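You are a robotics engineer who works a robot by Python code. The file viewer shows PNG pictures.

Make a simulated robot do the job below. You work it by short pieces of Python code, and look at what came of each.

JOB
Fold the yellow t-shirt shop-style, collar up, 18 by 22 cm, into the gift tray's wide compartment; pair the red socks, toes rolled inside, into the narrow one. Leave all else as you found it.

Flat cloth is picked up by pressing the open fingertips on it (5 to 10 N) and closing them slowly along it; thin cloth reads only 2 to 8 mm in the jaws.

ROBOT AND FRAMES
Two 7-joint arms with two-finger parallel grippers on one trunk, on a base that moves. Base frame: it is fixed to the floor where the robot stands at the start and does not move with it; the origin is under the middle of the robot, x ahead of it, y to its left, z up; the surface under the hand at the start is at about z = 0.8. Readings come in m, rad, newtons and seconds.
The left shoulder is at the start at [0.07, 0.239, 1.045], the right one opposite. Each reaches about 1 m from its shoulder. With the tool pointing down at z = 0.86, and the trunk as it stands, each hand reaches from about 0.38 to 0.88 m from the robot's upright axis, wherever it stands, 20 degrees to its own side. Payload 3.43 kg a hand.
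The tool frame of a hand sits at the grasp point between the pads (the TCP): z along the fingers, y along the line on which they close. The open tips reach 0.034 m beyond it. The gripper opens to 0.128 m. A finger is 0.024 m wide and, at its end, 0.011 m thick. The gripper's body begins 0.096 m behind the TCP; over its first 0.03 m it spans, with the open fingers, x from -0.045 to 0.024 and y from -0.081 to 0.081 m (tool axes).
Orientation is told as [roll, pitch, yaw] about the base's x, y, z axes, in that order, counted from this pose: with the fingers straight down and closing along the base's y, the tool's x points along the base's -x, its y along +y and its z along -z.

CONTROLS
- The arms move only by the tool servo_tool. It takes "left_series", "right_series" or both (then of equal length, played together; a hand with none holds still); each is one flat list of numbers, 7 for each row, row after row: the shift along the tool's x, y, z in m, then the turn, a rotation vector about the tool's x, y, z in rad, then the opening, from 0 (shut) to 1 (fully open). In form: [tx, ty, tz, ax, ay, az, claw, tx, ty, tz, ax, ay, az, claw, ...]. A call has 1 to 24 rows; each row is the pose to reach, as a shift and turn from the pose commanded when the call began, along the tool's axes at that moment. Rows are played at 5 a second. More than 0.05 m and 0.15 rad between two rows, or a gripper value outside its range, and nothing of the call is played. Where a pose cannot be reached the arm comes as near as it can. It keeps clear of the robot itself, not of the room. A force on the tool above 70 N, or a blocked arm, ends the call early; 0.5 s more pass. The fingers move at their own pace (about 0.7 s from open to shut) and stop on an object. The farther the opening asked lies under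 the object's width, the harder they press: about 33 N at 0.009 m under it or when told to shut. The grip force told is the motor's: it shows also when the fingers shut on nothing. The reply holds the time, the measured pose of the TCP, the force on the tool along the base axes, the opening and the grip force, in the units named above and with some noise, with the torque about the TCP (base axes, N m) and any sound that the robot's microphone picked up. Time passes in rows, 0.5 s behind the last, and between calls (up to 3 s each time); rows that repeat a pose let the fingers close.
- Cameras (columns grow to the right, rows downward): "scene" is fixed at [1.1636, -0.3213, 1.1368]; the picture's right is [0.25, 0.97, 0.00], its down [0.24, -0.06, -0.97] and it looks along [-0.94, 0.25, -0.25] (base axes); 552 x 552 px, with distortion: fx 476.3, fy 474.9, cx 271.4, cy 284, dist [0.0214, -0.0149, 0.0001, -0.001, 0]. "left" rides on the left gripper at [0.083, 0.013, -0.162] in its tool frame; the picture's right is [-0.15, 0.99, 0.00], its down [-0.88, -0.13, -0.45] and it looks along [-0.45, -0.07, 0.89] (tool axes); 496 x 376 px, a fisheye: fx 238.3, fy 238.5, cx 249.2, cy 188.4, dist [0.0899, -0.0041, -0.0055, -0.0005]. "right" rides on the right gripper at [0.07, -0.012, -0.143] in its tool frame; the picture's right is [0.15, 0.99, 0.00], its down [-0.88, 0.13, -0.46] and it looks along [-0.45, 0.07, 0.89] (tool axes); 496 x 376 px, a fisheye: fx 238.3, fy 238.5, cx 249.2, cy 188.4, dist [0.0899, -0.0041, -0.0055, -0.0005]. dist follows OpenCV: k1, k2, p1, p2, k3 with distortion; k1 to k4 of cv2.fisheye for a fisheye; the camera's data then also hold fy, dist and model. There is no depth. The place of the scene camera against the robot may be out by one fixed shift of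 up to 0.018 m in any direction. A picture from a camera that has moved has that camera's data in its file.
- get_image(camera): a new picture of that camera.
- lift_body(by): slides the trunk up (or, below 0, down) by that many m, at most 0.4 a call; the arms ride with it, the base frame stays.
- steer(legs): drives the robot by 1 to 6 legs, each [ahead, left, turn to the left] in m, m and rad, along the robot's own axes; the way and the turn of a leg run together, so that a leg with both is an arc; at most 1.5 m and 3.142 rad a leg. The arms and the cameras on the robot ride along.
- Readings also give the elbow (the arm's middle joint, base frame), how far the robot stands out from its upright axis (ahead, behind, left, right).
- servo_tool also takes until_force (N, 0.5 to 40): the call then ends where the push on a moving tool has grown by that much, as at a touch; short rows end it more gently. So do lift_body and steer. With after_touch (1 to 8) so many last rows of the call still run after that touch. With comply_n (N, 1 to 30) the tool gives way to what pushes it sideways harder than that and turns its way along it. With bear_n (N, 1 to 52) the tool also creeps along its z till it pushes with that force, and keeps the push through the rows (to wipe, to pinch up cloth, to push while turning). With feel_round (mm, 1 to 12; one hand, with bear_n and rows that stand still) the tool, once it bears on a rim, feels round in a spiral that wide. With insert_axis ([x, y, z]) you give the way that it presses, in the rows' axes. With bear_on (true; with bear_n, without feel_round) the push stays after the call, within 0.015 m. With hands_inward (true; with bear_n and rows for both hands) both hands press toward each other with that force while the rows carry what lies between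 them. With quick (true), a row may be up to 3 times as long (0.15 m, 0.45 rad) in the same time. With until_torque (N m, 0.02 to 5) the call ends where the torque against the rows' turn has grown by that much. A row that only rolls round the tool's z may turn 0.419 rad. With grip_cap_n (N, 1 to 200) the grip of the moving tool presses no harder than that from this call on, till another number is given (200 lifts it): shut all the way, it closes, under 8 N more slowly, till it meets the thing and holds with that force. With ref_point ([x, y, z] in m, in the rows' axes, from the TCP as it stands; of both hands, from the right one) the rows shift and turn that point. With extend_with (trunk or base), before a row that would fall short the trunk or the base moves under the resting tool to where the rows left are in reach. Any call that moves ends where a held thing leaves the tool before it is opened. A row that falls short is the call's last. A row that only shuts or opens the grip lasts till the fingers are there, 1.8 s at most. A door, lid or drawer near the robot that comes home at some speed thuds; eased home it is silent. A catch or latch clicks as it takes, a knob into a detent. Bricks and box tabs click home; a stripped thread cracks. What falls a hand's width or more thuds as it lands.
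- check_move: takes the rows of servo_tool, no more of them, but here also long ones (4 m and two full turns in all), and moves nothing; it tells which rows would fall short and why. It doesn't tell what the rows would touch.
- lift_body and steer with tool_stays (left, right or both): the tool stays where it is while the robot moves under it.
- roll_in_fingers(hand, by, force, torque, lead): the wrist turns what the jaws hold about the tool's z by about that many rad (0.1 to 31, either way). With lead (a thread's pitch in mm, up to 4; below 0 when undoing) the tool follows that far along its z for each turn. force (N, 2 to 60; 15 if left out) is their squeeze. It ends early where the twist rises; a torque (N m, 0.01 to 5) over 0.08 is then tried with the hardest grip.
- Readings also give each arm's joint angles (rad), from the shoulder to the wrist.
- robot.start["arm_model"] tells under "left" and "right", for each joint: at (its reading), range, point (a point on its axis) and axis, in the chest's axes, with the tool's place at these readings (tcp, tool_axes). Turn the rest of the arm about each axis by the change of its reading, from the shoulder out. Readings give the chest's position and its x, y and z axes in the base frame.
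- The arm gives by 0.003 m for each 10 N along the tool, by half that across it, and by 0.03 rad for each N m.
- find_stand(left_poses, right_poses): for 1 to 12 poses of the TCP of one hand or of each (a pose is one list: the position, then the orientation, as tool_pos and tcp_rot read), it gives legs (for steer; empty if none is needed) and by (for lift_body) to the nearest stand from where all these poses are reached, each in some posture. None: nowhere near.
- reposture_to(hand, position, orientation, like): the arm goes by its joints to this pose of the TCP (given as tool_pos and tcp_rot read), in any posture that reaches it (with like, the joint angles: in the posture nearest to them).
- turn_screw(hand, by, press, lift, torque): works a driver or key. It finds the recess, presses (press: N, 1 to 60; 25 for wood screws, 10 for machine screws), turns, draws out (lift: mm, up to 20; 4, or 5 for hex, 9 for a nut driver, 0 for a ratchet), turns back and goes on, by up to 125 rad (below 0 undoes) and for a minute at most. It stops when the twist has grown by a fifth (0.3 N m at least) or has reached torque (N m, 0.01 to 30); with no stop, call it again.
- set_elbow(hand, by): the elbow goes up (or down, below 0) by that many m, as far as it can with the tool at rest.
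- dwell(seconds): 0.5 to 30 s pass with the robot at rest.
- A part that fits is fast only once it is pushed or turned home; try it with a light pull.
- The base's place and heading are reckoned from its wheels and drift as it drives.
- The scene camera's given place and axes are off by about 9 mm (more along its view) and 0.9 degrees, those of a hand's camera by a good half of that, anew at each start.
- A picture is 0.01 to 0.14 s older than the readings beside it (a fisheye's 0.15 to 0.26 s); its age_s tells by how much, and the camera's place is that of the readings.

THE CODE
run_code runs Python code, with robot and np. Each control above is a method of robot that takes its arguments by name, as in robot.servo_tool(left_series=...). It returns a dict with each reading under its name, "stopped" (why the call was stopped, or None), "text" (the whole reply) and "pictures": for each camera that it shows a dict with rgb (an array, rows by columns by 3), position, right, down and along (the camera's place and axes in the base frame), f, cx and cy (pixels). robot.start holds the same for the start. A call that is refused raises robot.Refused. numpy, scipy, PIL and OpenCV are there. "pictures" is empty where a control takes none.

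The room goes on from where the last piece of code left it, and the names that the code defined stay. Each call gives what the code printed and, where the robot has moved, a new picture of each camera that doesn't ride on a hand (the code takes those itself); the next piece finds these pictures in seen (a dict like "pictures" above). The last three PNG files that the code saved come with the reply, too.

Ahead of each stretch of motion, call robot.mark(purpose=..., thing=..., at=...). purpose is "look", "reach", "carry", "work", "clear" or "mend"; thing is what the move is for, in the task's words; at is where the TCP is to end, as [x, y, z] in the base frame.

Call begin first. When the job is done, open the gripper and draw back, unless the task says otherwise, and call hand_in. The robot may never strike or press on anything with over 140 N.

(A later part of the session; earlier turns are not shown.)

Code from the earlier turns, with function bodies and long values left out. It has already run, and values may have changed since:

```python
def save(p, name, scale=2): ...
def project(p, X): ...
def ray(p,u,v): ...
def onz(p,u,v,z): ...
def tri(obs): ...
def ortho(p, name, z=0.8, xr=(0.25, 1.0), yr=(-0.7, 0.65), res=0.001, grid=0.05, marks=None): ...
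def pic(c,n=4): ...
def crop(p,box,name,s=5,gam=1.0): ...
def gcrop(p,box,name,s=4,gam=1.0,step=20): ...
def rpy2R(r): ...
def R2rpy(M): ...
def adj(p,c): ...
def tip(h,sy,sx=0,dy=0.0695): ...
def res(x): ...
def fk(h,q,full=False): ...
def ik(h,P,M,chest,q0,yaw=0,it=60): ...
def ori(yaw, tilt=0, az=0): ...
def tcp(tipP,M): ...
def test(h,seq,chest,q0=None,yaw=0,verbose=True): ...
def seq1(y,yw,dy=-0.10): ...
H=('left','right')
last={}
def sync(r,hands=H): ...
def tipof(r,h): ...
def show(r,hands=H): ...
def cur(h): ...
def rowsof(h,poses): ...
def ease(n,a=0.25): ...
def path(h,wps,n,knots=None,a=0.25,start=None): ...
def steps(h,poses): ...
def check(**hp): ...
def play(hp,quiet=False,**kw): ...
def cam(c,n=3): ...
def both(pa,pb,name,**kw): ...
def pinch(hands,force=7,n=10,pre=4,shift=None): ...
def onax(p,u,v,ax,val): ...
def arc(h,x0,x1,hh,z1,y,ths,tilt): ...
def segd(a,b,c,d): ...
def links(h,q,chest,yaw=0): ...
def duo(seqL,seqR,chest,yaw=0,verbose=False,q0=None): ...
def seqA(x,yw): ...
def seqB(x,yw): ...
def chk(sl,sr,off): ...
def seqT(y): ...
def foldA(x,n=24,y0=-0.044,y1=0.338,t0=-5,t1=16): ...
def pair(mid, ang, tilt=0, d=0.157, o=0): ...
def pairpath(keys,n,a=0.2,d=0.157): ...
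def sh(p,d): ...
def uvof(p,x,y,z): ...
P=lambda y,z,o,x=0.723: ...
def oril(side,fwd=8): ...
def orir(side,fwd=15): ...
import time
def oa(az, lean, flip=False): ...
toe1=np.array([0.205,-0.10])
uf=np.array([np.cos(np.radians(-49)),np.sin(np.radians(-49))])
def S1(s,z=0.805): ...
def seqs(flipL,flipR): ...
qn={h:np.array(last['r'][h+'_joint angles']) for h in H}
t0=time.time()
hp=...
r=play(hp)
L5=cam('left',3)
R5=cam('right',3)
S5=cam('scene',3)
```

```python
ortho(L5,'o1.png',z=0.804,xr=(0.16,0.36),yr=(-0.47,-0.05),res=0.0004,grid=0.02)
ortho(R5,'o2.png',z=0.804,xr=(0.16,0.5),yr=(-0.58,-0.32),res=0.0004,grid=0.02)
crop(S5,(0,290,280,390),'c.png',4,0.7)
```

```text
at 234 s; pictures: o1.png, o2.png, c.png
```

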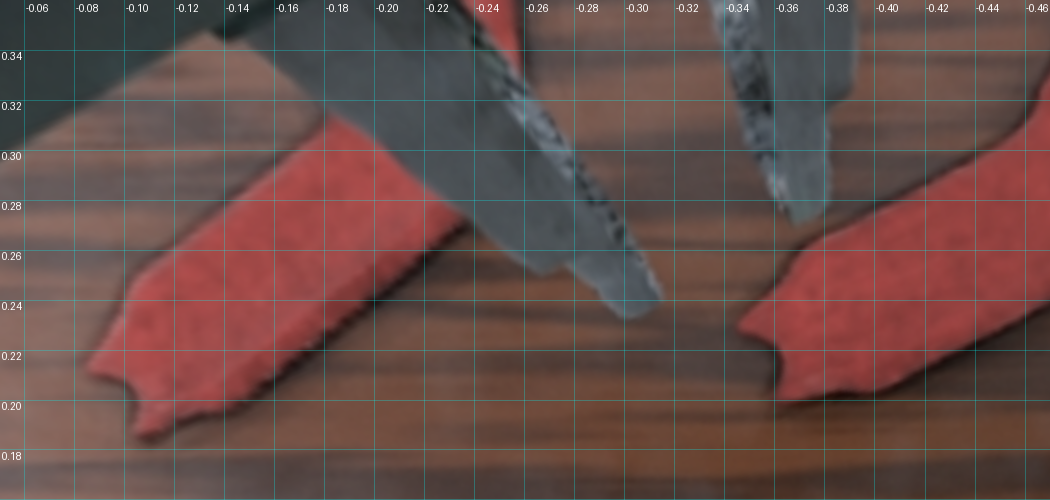

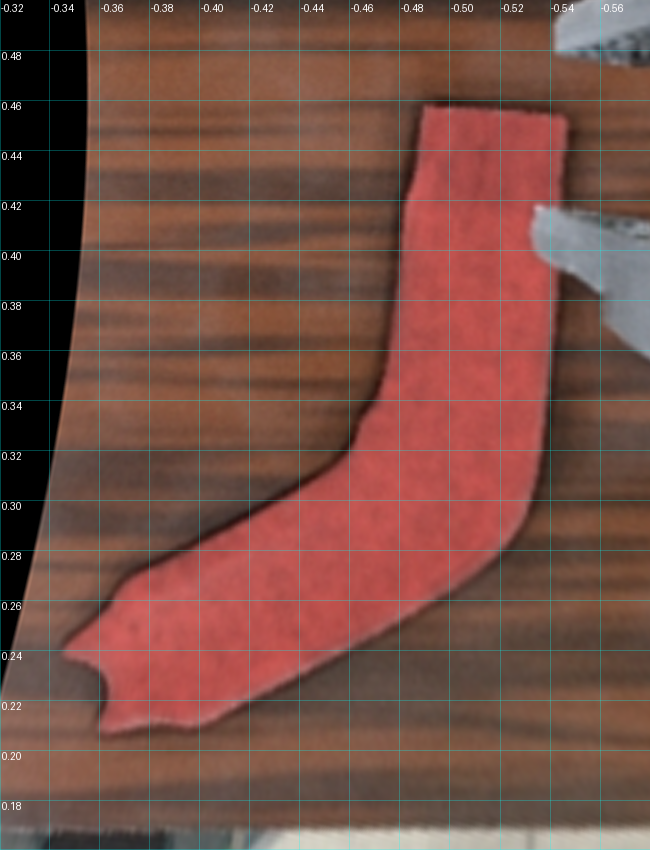

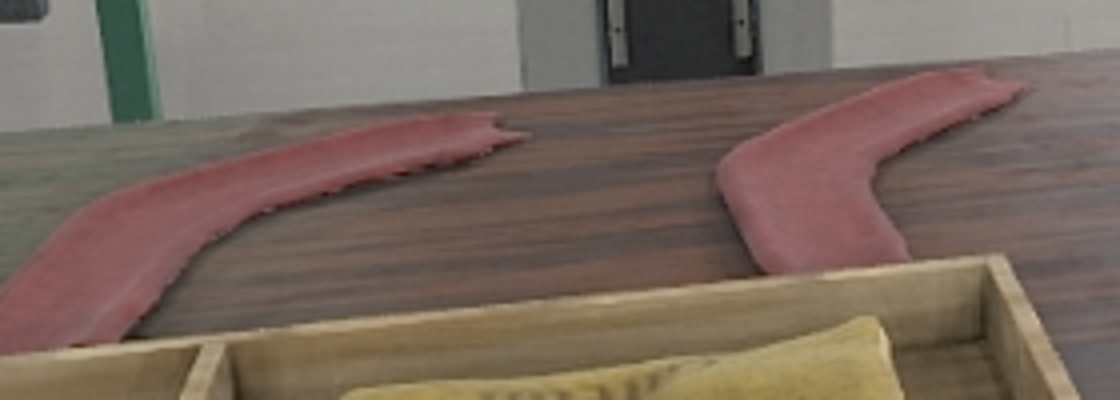

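```python
def uv2(az): return np.array([np.cos(np.radians(az)),np.sin(np.radians(az)),0])
tL=np.array([0.2185,-0.364,0.8035]); tR=np.array([0.4555,-0.5185,0.8035])
hp=dict(left=path('left',[(tL+[0,0,0.04],oa(-62,-5,True),0.034),(tL,oa(-62,-5,True),0.034)],9),
        right=path('right',[(tR+[0,0,0.04],oa(-6,5),0.034),(tR,oa(-6,5),0.034)],9))
check(**hp)
r=play(hp)
L6=cam('left',2); R6=cam('right',2)
crop(L6,(130,60,380,260),'l.png',4,0.9); crop(R6,(130,60,380,260),'r.png',4,0.9)
```

```text
left steps (0.0177, 0.0)
right steps (0.0172, 0.007)
every row is in reach
t 236.2 stopped None chest [-0.1824, -0.2566, 1.2808] base [-0.1906, -0.2592, -0.0]
  left tip [ 0.2187 -0.3639  0.8027] rpy [-4.8 -0.2 28.2] F [0.6, -1.2, 1.0] open 0.0334 g 0.0 q [ 1.04  0.09 -1.62  1.9   0.98 -1.59  2.29]
  right tip [ 0.4554 -0.5196  0.8029] rpy [ -5.2   0.  -96.1] F [3.5, -0.9, 4.2] open 0.0348 g 0.0 q [ 1.28  0.65 -1.64  1.41 -1.7   1.35 -0.69]
   ["left joints allow a turn about the tool's z of: [5.76, -1.047]", "right joints allow a turn about the tool's z of: [3.665, -2.269]"]
at 236 s; pictures: scene, l.png, r.png
```

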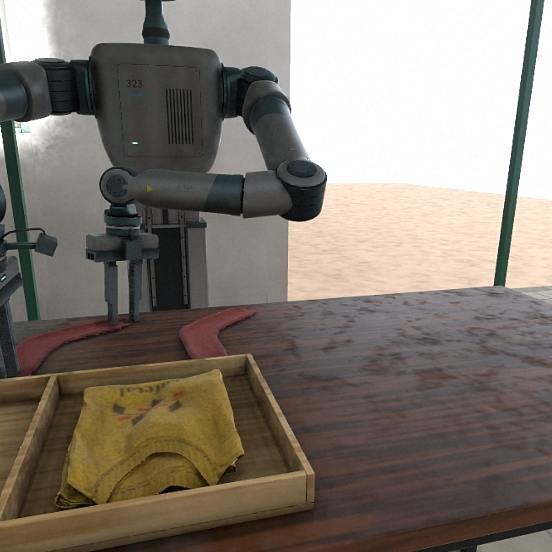

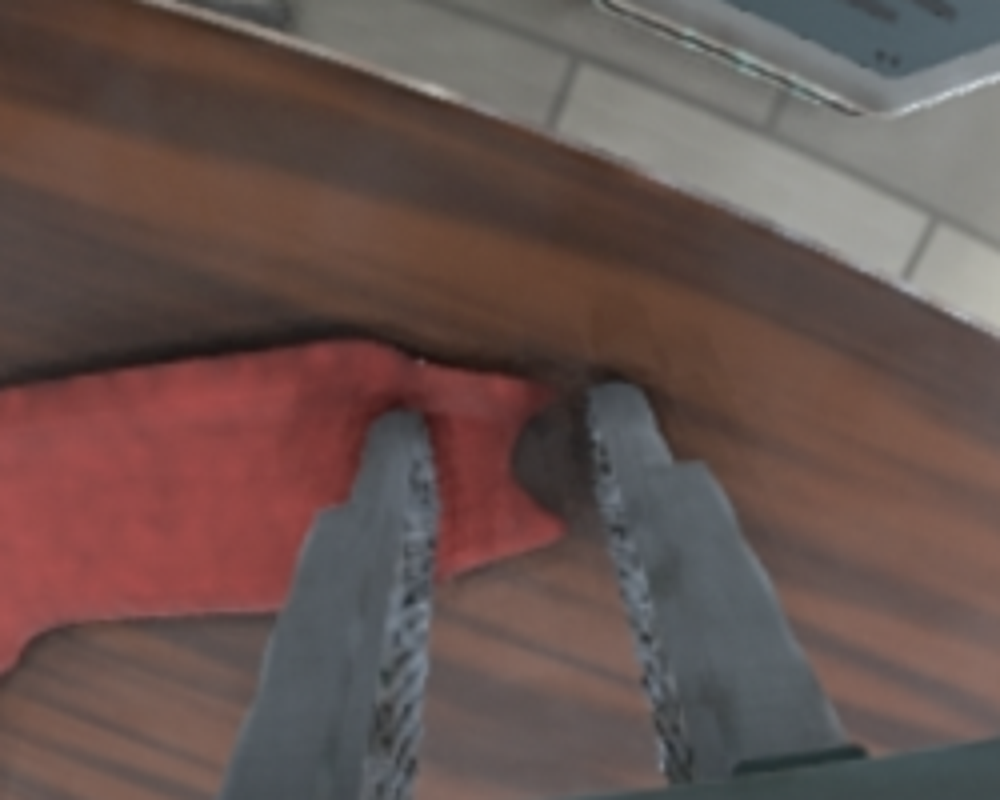

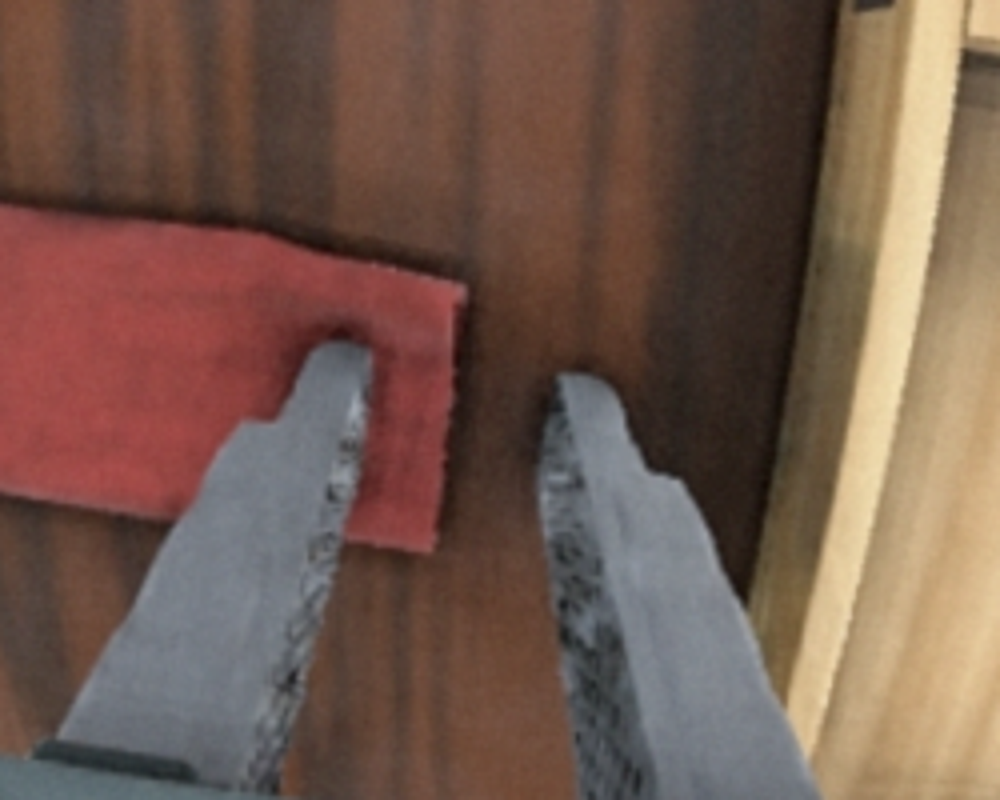

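```python
robot.mark(purpose='work',thing='red socks',at=[0.44,-0.517,0.835])
r=pinch(H,force=8.5,n=10,pre=3,shift=dict(left=0.016*uv2(-62),right=-0.016*uv2(-6)))
L7=cam('left',2); R7=cam('right',2)
crop(L7,(130,60,380,260),'l.png',4,0.9); crop(R7,(130,60,380,260),'r.png',4,0.9)
```

```text
t 239.3 stopped None chest [-0.1833, -0.2561, 1.2808] base [-0.1906, -0.2592, -0.0]
  left tip [ 0.2261 -0.3777  0.8023] rpy [-4.7 -0.1 28.2] F [-0.2, 1.1, 7.5] open 0.0021 g 20.4 q [ 1.04  0.06 -1.61  1.84  0.99 -1.58  2.26]
  right tip [ 0.4398 -0.5177  0.8015] rpy [ -4.9   0.2 -96. ] F [4.5, -1.5, 8.4] open 0.0025 g 30.8 q [ 1.27  0.68 -1.64  1.48 -1.72  1.34 -0.65]
   ["left joints allow a turn about the tool's z of: [5.585, -1.222]", "right joints allow a turn about the tool's z of: [3.665, -2.269]"]
at 239 s; pictures: scene, l.png, r.png
```

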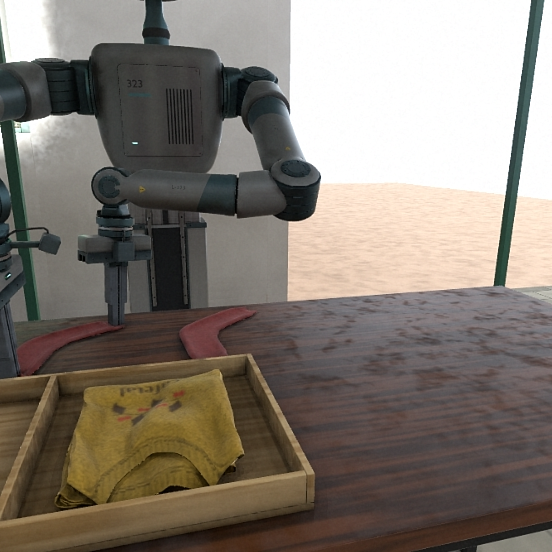

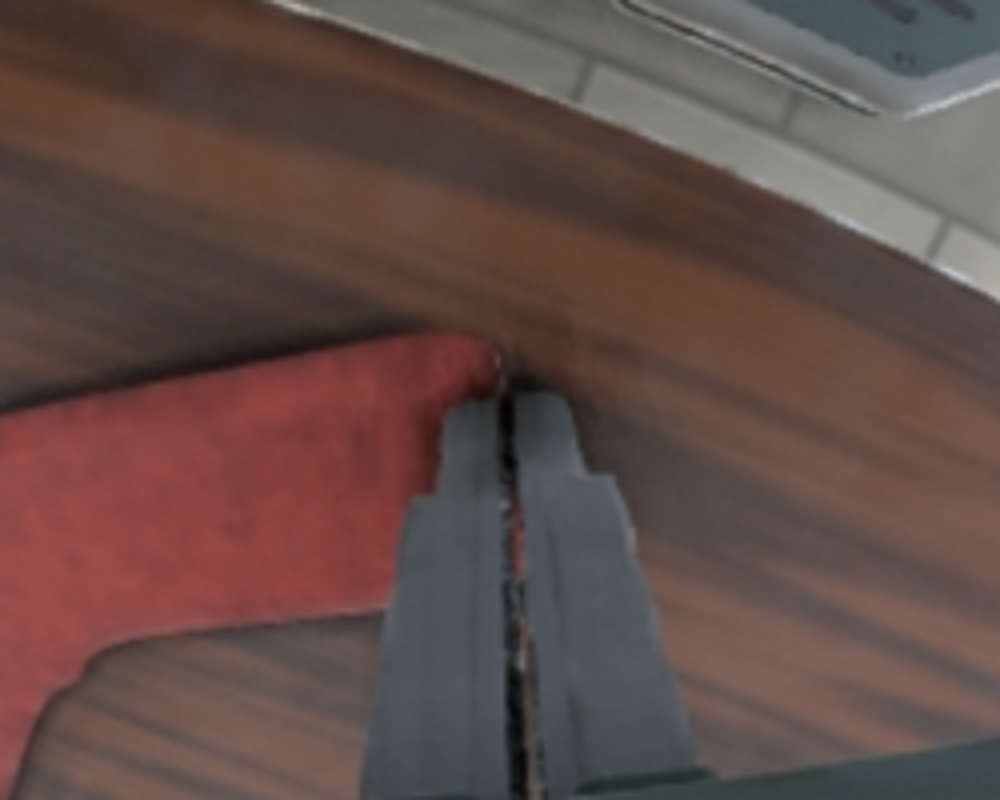

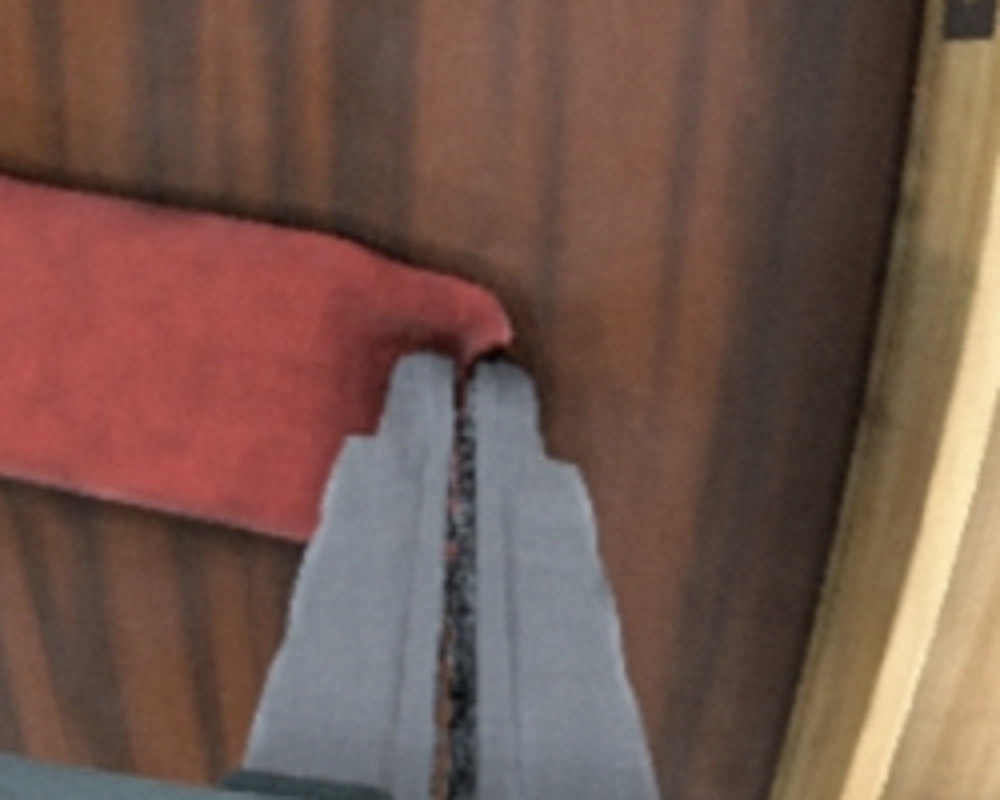

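```python
fL=np.array([0.2134,-0.1186,0.808]); fR=np.array([0.452,-0.2176,0.808])
robot.mark(purpose='carry',thing='red socks',at=[0.452,-0.218,0.842])
o_=np.array([-0.02,-0.078,0.082])
aL=cur('left')[0]; aR=cur('right')[0]
hp=dict(left=path('left',[(aL+[-0.003,0.012,0.04],oa(-62,-5,True),0),(aL+[-0.015,0.07,0.088],oa(-58,-5,True),0),(fL+o_,oa(-52,-5,True),0)],15,knots=[0,0.2,0.52,1]),
        right=path('right',[(aR+[-0.003,0.012,0.04],oa(-6,5),0),(aR+[-0.006,0.083,0.088],oa(-2,5),0),(fR+o_,oa(4,5),0)],15,knots=[0,0.2,0.52,1]))
print([round(float(np.linalg.norm(a[0]-b[0])),3) for a,b in zip(hp['left'],hp['right'])])
check(**hp)
r=play(hp)
L8=cam('left',2); R8=cam('right',2); S8=cam('scene',2)
save(L8,'l.png',2); save(R8,'r.png',2); crop(S8,(0,240,280,390),'c.png',4,0.7)
```

```text
[0.255, 0.255, 0.255, 0.256, 0.256, 0.256, 0.256, 0.256, 0.257, 0.257, 0.257, 0.258, 0.258, 0.258, 0.258]
left steps (0.0221, 0.018)
right steps (0.0245, 0.018)
every row is in reach
t 243.6 stopped None chest [-0.1823, -0.2547, 1.2809] base [-0.1906, -0.2592, -0.0]
  left tip [ 0.1944 -0.1968  0.8865] rpy [-5.1  0.1 37.9] F [0.7, -0.6, 0.8] open 0.0021 g 20.4 q [ 1.09  0.47 -1.49  2.37  1.1  -1.72  2.49]
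  right tip [ 0.4313 -0.2944  0.8877] rpy [ -5.2   0.1 -86.1] F [3.2, -1.2, 3.8] open 0.0025 g 30.4 q [ 1.38  0.3  -1.6   1.47 -1.67  1.5  -0.46]
   ["left joints allow a turn about the tool's z of: [6.109, -0.698]", "right joints allow a turn about the tool's z of: [3.491, -2.443]"]
at 244 s; pictures: scene, l.png, r.png, c.png
```

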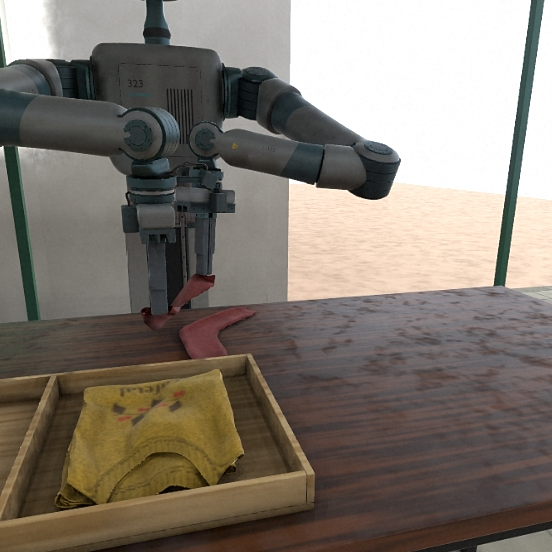

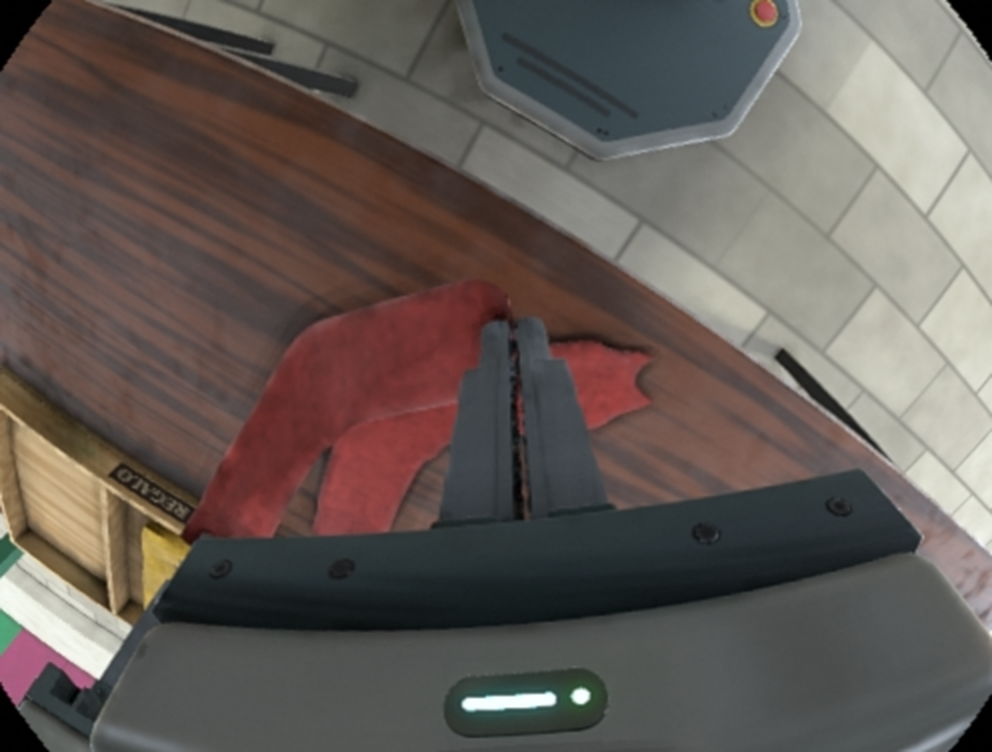

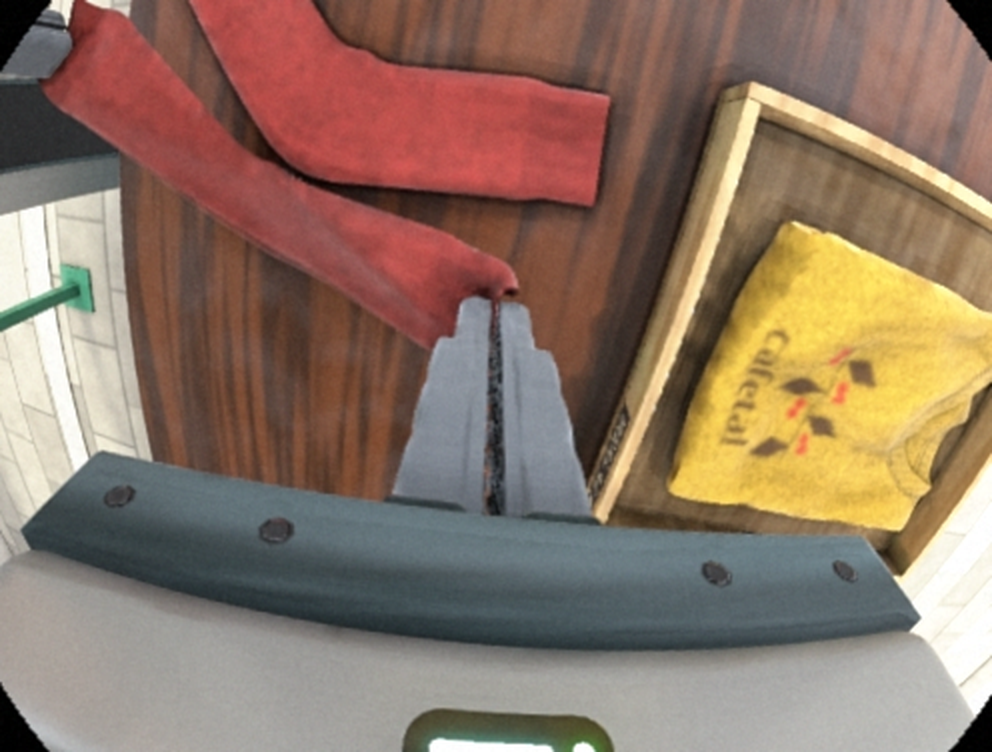

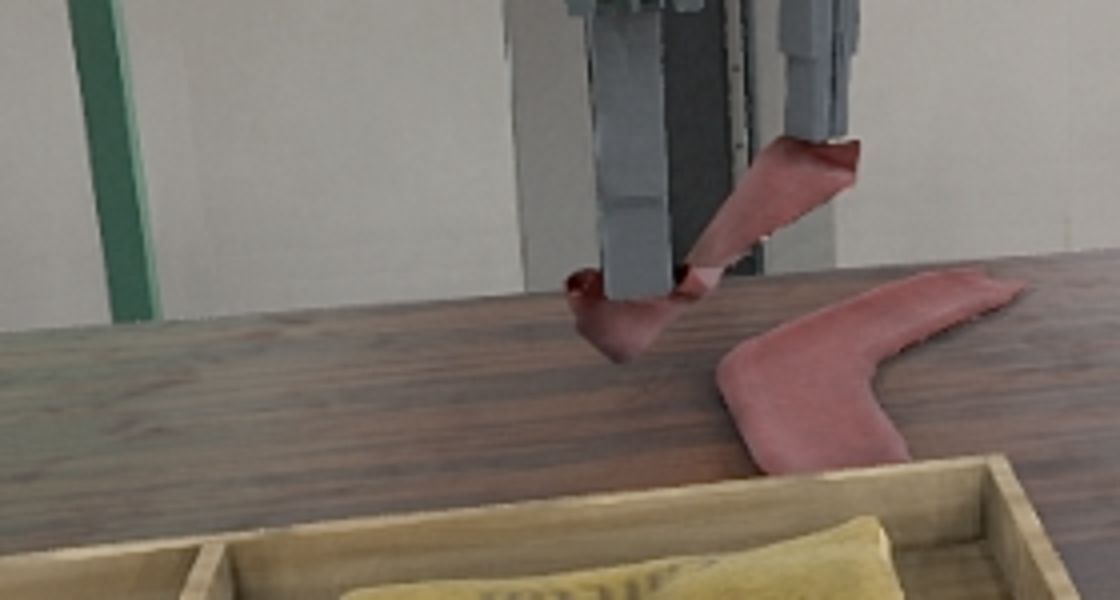

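```python
S8s=sh(S8,[0.006,0.009,0])
print('heel',tri([(S8s,622/4,240+361/4),(L8,305/2,332/2)]), onz(S8s,622/4,240+361/4,0.802), onz(L8,305/2,332/2,0.802))
print('cuff1',onz(R8,610/2,96/2,0.804),onz(R8,597/2,205/2,0.804))
print('toe1',onz(L8,636/2,378/2,0.804),onz(L8,651/2,356/2,0.804),onz(L8,650/2,403/2,0.804))
print('heel1',onz(R8,303/2,176/2,0.804), onz(S8s,717/4,240+368/4,0.804))
both(L8,R8,'o.png',z=0.804,xr=(0.14,0.52),yr=(-0.4,-0.03),res=0.0007,grid=0.02)
```

```text
heel (array([ 0.2889, -0.301 ,  0.8045]), [array([-2.9, -0.5]), array([3.6, 1.8])]) [ 0.2858 -0.2958  0.802 ] [ 0.2908 -0.3073  0.802 ]
cuff1 [ 0.4635 -0.1834  0.804 ] [ 0.4716 -0.2399  0.804 ]
toe1 [ 0.2024 -0.1055  0.804 ] [ 0.1849 -0.1068  0.804 ] [ 0.212  -0.0863  0.804 ]
heel1 [ 0.3076 -0.2567  0.804 ] [ 0.3118 -0.2528  0.804 ]
at 244 s; pictures: o.png
```

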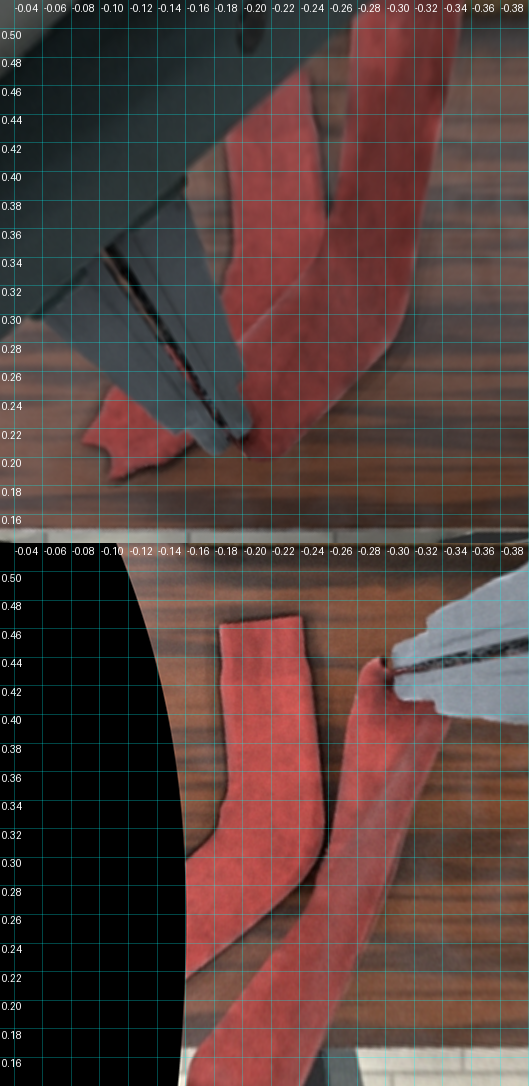

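```python
fL=np.array([0.2123,-0.118,0.8125]); fR=np.array([0.4516,-0.2134,0.8115])
offs=[(-0.011,-0.045,0.084),(-0.005,-0.018,0.058),(-0.001,-0.004,0.026),(0,0,0)]
hp=dict(left=path('left',[(fL+o,oa(-52,-5,True),0) for o in offs],11),
        right=path('right',[(fR+o,oa(5,5),0) for o in offs],11))
check(**hp)
r=play(hp)
L9=cam('left',2); R9=cam('right',2); S9=cam('scene',2)
save(L9,'l.png',2); save(R9,'r.png',2); crop(S9,(100,270,300,390),'c.png',5,0.7)
```

```text
left steps (0.0162, 0.0)
right steps (0.0166, 0.007)
every row is in reach
t 248.5 stopped None chest [-0.1825, -0.2535, 1.2803] base [-0.1906, -0.2592, -0.0]
  left tip [ 0.2135 -0.1177  0.8081] rpy [-5.1  0.1 37.9] F [0.6, -0.8, 1.1] open 0.0021 g 20.5 q [ 0.98  0.7  -1.55  2.3   0.94 -1.53  2.24]
  right tip [ 0.4509 -0.2115  0.8088] rpy [ -5.   -0.2 -85.2] F [3.3, -0.8, 3.6] open 0.0025 g 30.9 q [ 1.28  0.07 -1.64  1.14 -1.73  1.41 -0.56]
   ["left joints allow a turn about the tool's z of: [5.76, -1.222]", "right joints allow a turn about the tool's z of: [3.665, -2.269]"]
at 249 s; pictures: scene, l.png, r.png, c.png
```

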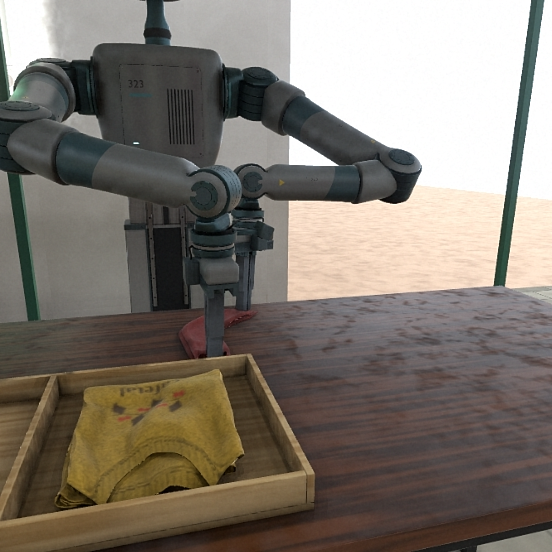

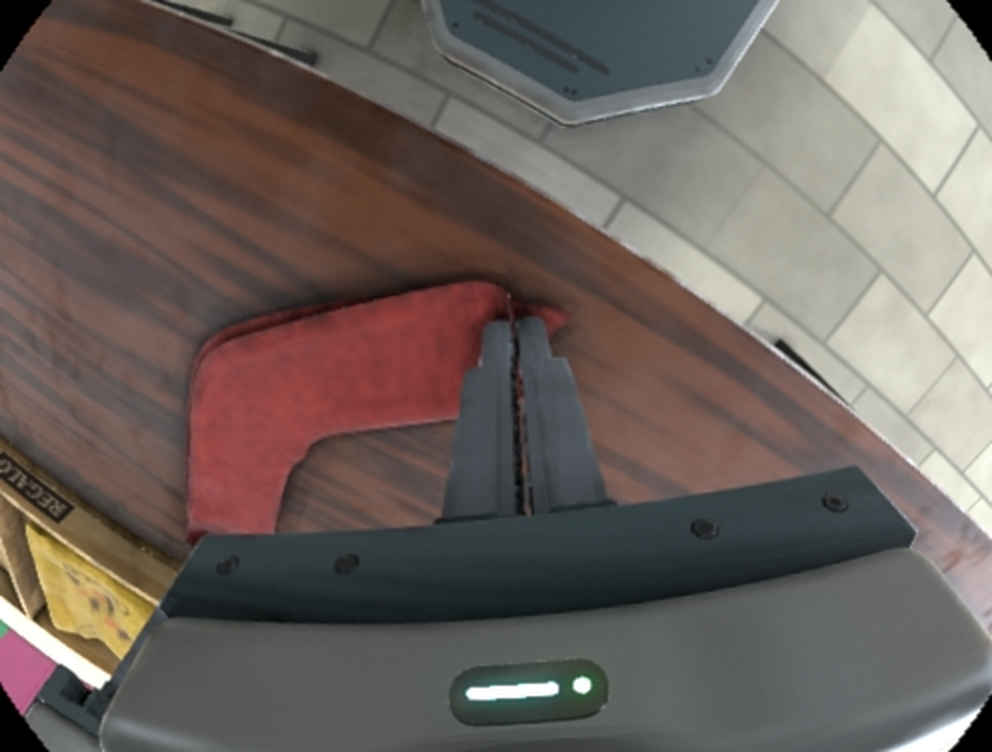

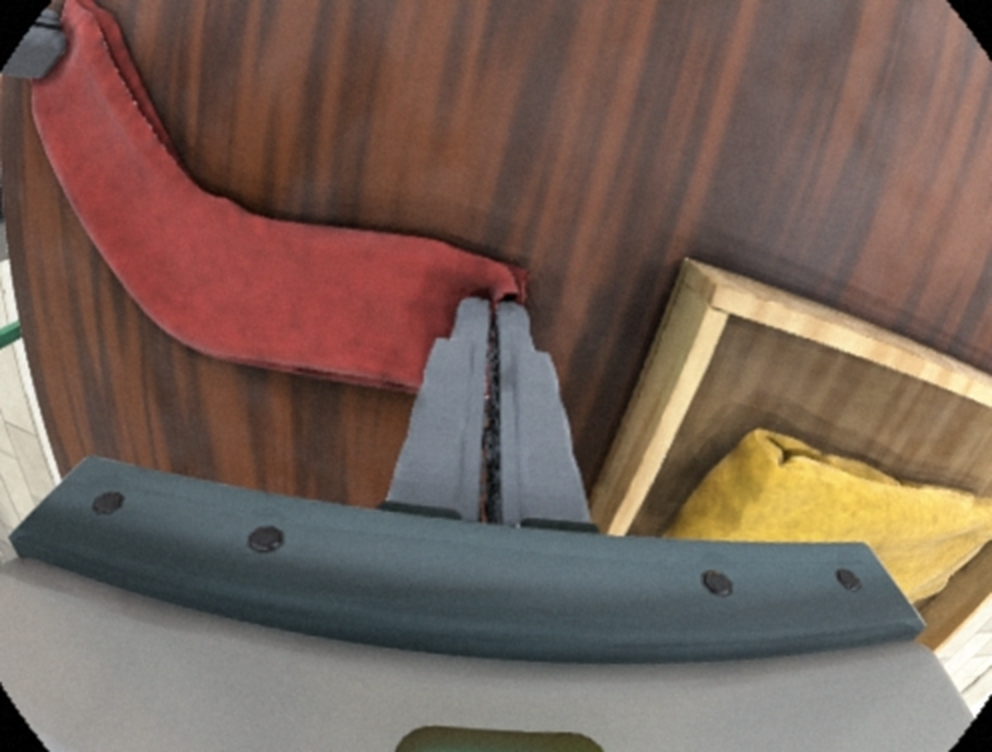

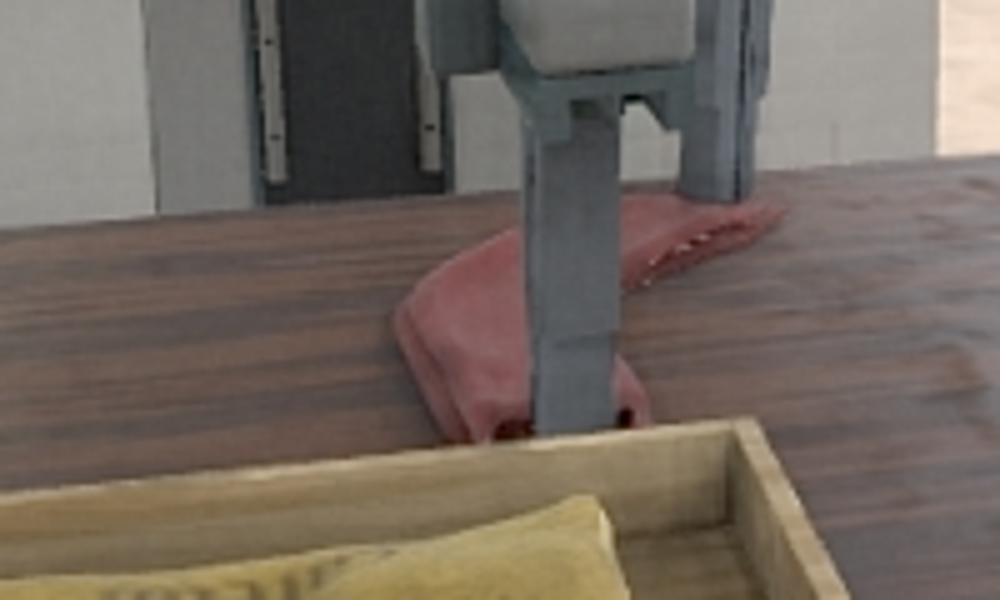

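```python
sync(r)
robot.mark(purpose='clear',thing='red socks',at=[0.48,-0.53,0.975])
TL,ML,_=cur('left'); TR,MR,_=cur('right'); u1=uv2(-52)
rr=path('right',[(TR+0.010*uv2(5)+[0,0,0.002],MR,0.022)],4)
rr+=path('right',[(TR+0.024*uv2(5)+[0,0,0.014],MR,0.022),(TR+[0.034,-0.02,0.07],MR,0.03),((0.48,-0.53,0.94),oa(0,0),0.04)],15,knots=[0,0.14,0.36,1],start=rr[-1])
ll=[(TL,ML,0.0)]*9+path('left',[(TL-0.019*u1+[0,0,0.004],ML,0.04)],8,start=(TL,ML,0.002)); ll+=[ll[-1]]*2
hp=dict(left=ll,right=rr); check(**hp)
r=play(hp)
L9=cam('left',2); S9=cam('scene',2)
crop(L9,(80,60,380,290),'l.png',4,0.8); crop(S9,(130,280,290,380),'c.png',6,0.7)
```

```text
left steps (0.003, 0.0)
right steps (0.0493, 0.015)
every row is in reach
t 253.7 stopped None chest [-0.1828, -0.2551, 1.2802] base [-0.1906, -0.2592, -0.0]
  left tip [ 0.2013 -0.1043  0.8123] rpy [-5.2  0.1 37.9] F [0.9, -0.7, 0.3] open 0.0403 g 0.0 q [ 0.97  0.75 -1.54  2.34  0.93 -1.53  2.24]
  right tip [ 0.4821 -0.5315  0.9395] rpy [ -0.2   0.  -90. ] F [2.4, -1.4, 3.6] open 0.0391 g 0.0 q [ 1.46  0.73 -1.57  1.53 -1.65  1.49 -0.76]
   ["left joints allow a turn about the tool's z of: [5.76, -1.222]", "right joints allow a turn about the tool's z of: [3.665, -2.094]"]
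at 254 s; pictures: scene, l.png, c.png
```

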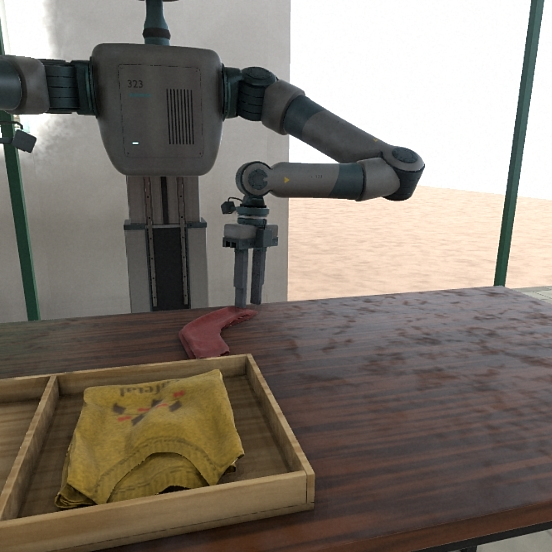

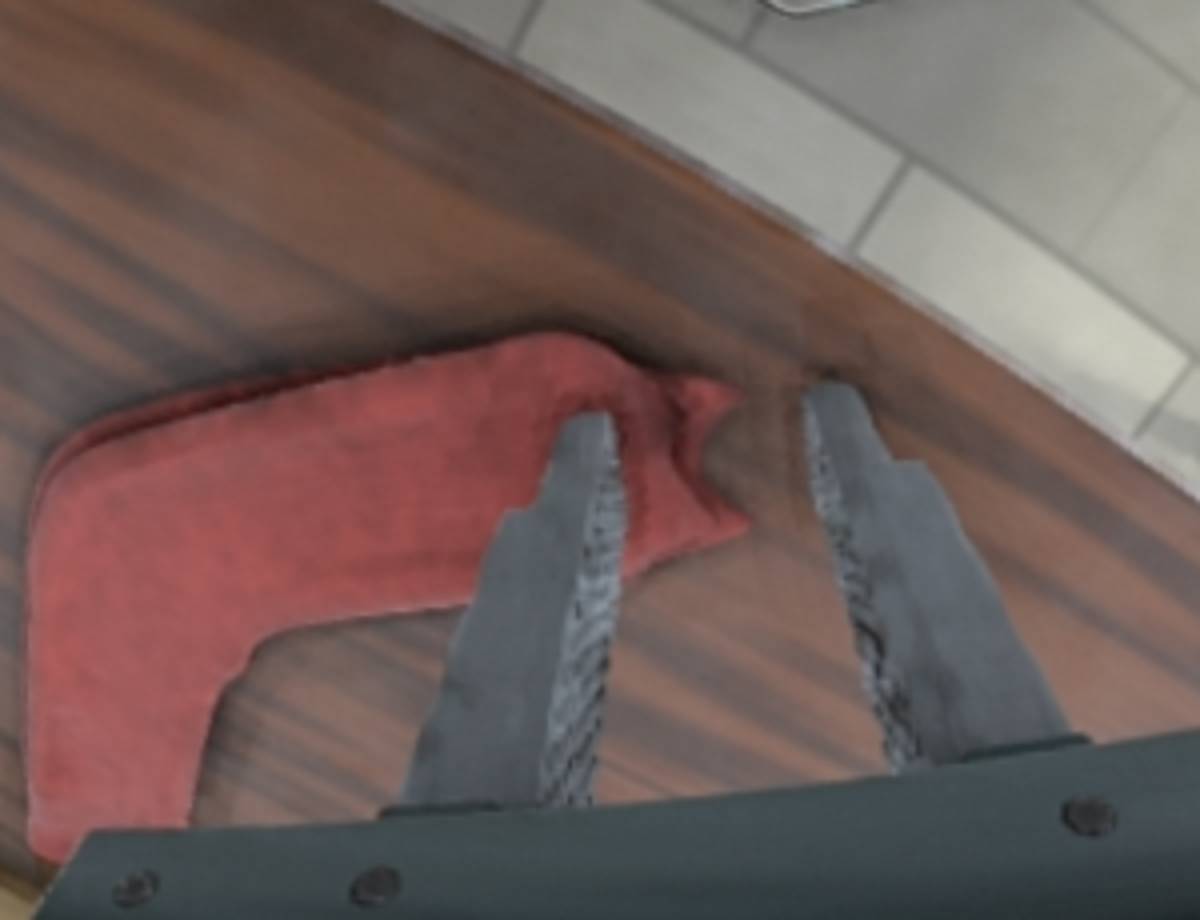

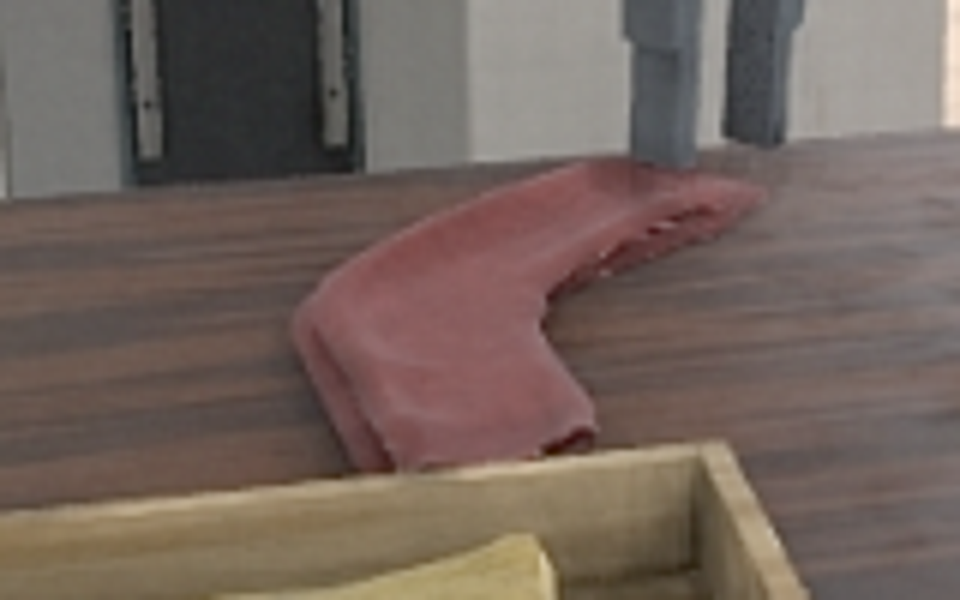

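```python
sync(r)
O1=np.array([0.2024,-0.1055,0.0])
def FP(x,z,side=0): return O1+u1*x+uv2(38)*side+[0,0,z]
robot.mark(purpose='work',thing='red socks',at=[0.213,-0.119,0.837])
ll=path('left',[(FP(0.0,0.8045),oa(-52,-6,True),0.04)],3)
T,M,o=ll[-1]
ll+=[ll[-1]]*2+[(T+0.018*u1*(i+1)/11,M,o*(1-(i+1)/11)) for i in range(11)]; ll+=[ll[-1]]*2
r=play(dict(left=ll[:3]),quiet=True); r=play(dict(left=ll[3:]),bear_n=7.5)
L9=cam('left',2); S9=cam('scene',2)
crop(L9,(80,60,380,290),'l.png',4,0.8); crop(S9,(130,280,290,380),'c.png',6,0.7)
f1=path('left',[(FP(0.024,0.822),oa(-52,2,True),0),(FP(0.040,0.838),oa(-52,18,True),0),(FP(0.058,0.834),oa(-52,32,True),0),(FP(0.066,0.820),oa(-52,38,True),0)],12)
check(left=f1)
```

```text
t 257.8 stopped None chest [-0.1832, -0.2552, 1.2802] base [-0.1906, -0.2592, -0.0]
  left tip [ 0.2138 -0.1197  0.8038] rpy [-6.1  0.3 37.7] F [-0.5, 0.6, 6.3] open 0.0023 g 20.5 q [ 0.96  0.71 -1.54  2.3   0.92 -1.51  2.22]
   ["left joints allow a turn about the tool's z of: [5.76, -1.222]"]
left steps (0.0101, 0.078)
every row is in reach
at 258 s; pictures: scene, l.png, c.png
```

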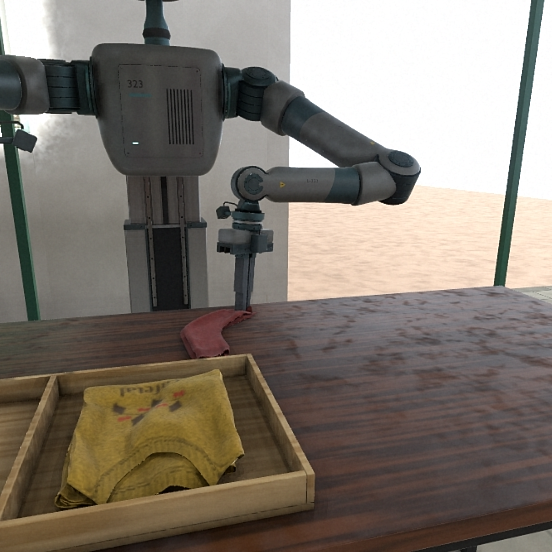

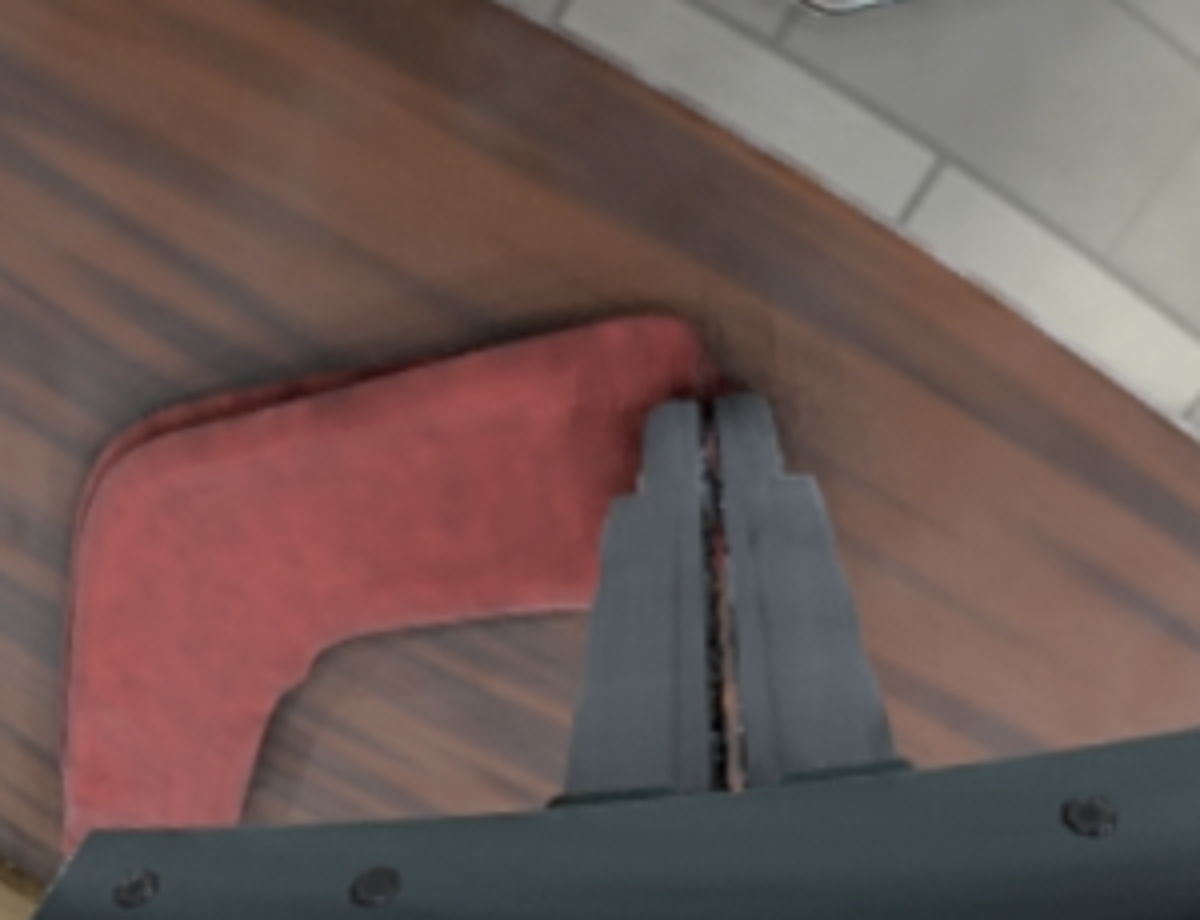

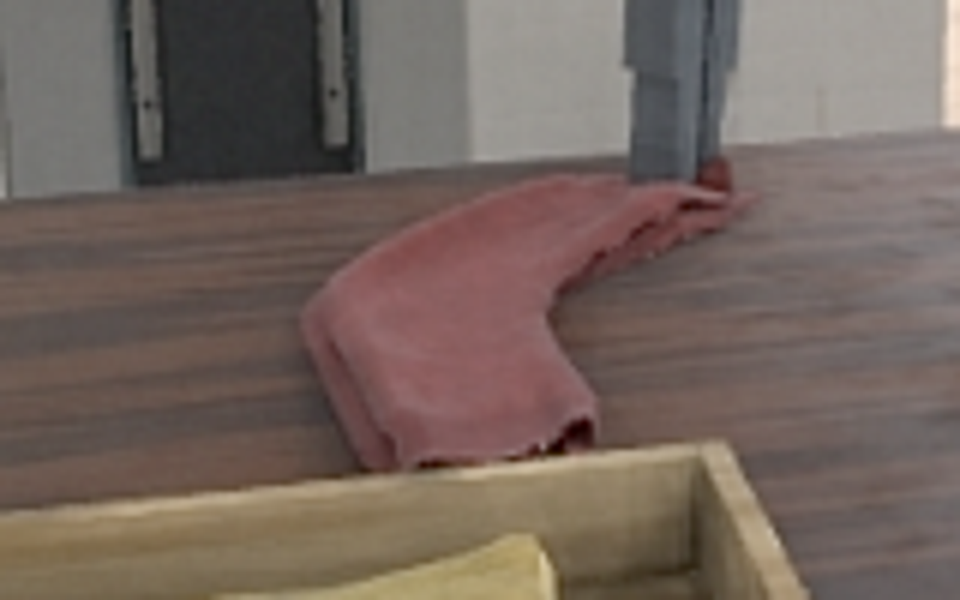

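```python
robot.mark(purpose='work',thing='red socks',at=np.round(tcp(FP(0.066,0.82),oa(-52,38,True)),3).tolist())
f1=path('left',[(FP(0.022,0.824),oa(-52,2,True),0),(FP(0.037,0.841),oa(-52,16,True),0)],7)
r=play(dict(left=f1))
L9=cam('left',2); S9=cam('scene',3)
crop(L9,(80,60,380,290),'l.png',4,0.8); crop(S9,(150,270,280,370),'c.png',8,0.7)
```

```text
t 260.7 stopped None chest [-0.1822, -0.2558, 1.2809] base [-0.1906, -0.2592, -0.0]
  left tip [ 0.2254 -0.1354  0.8388] rpy [15.8 -0.1 38.1] F [-0.1, -1.3, 0.9] open 0.0023 g 20.2 q [ 1.18  0.45 -1.63  2.05  1.33 -1.74  2.29]
   ["left joints allow a turn about the tool's z of: [5.236, -0.698]"]
at 261 s; pictures: scene, l.png, c.png
```

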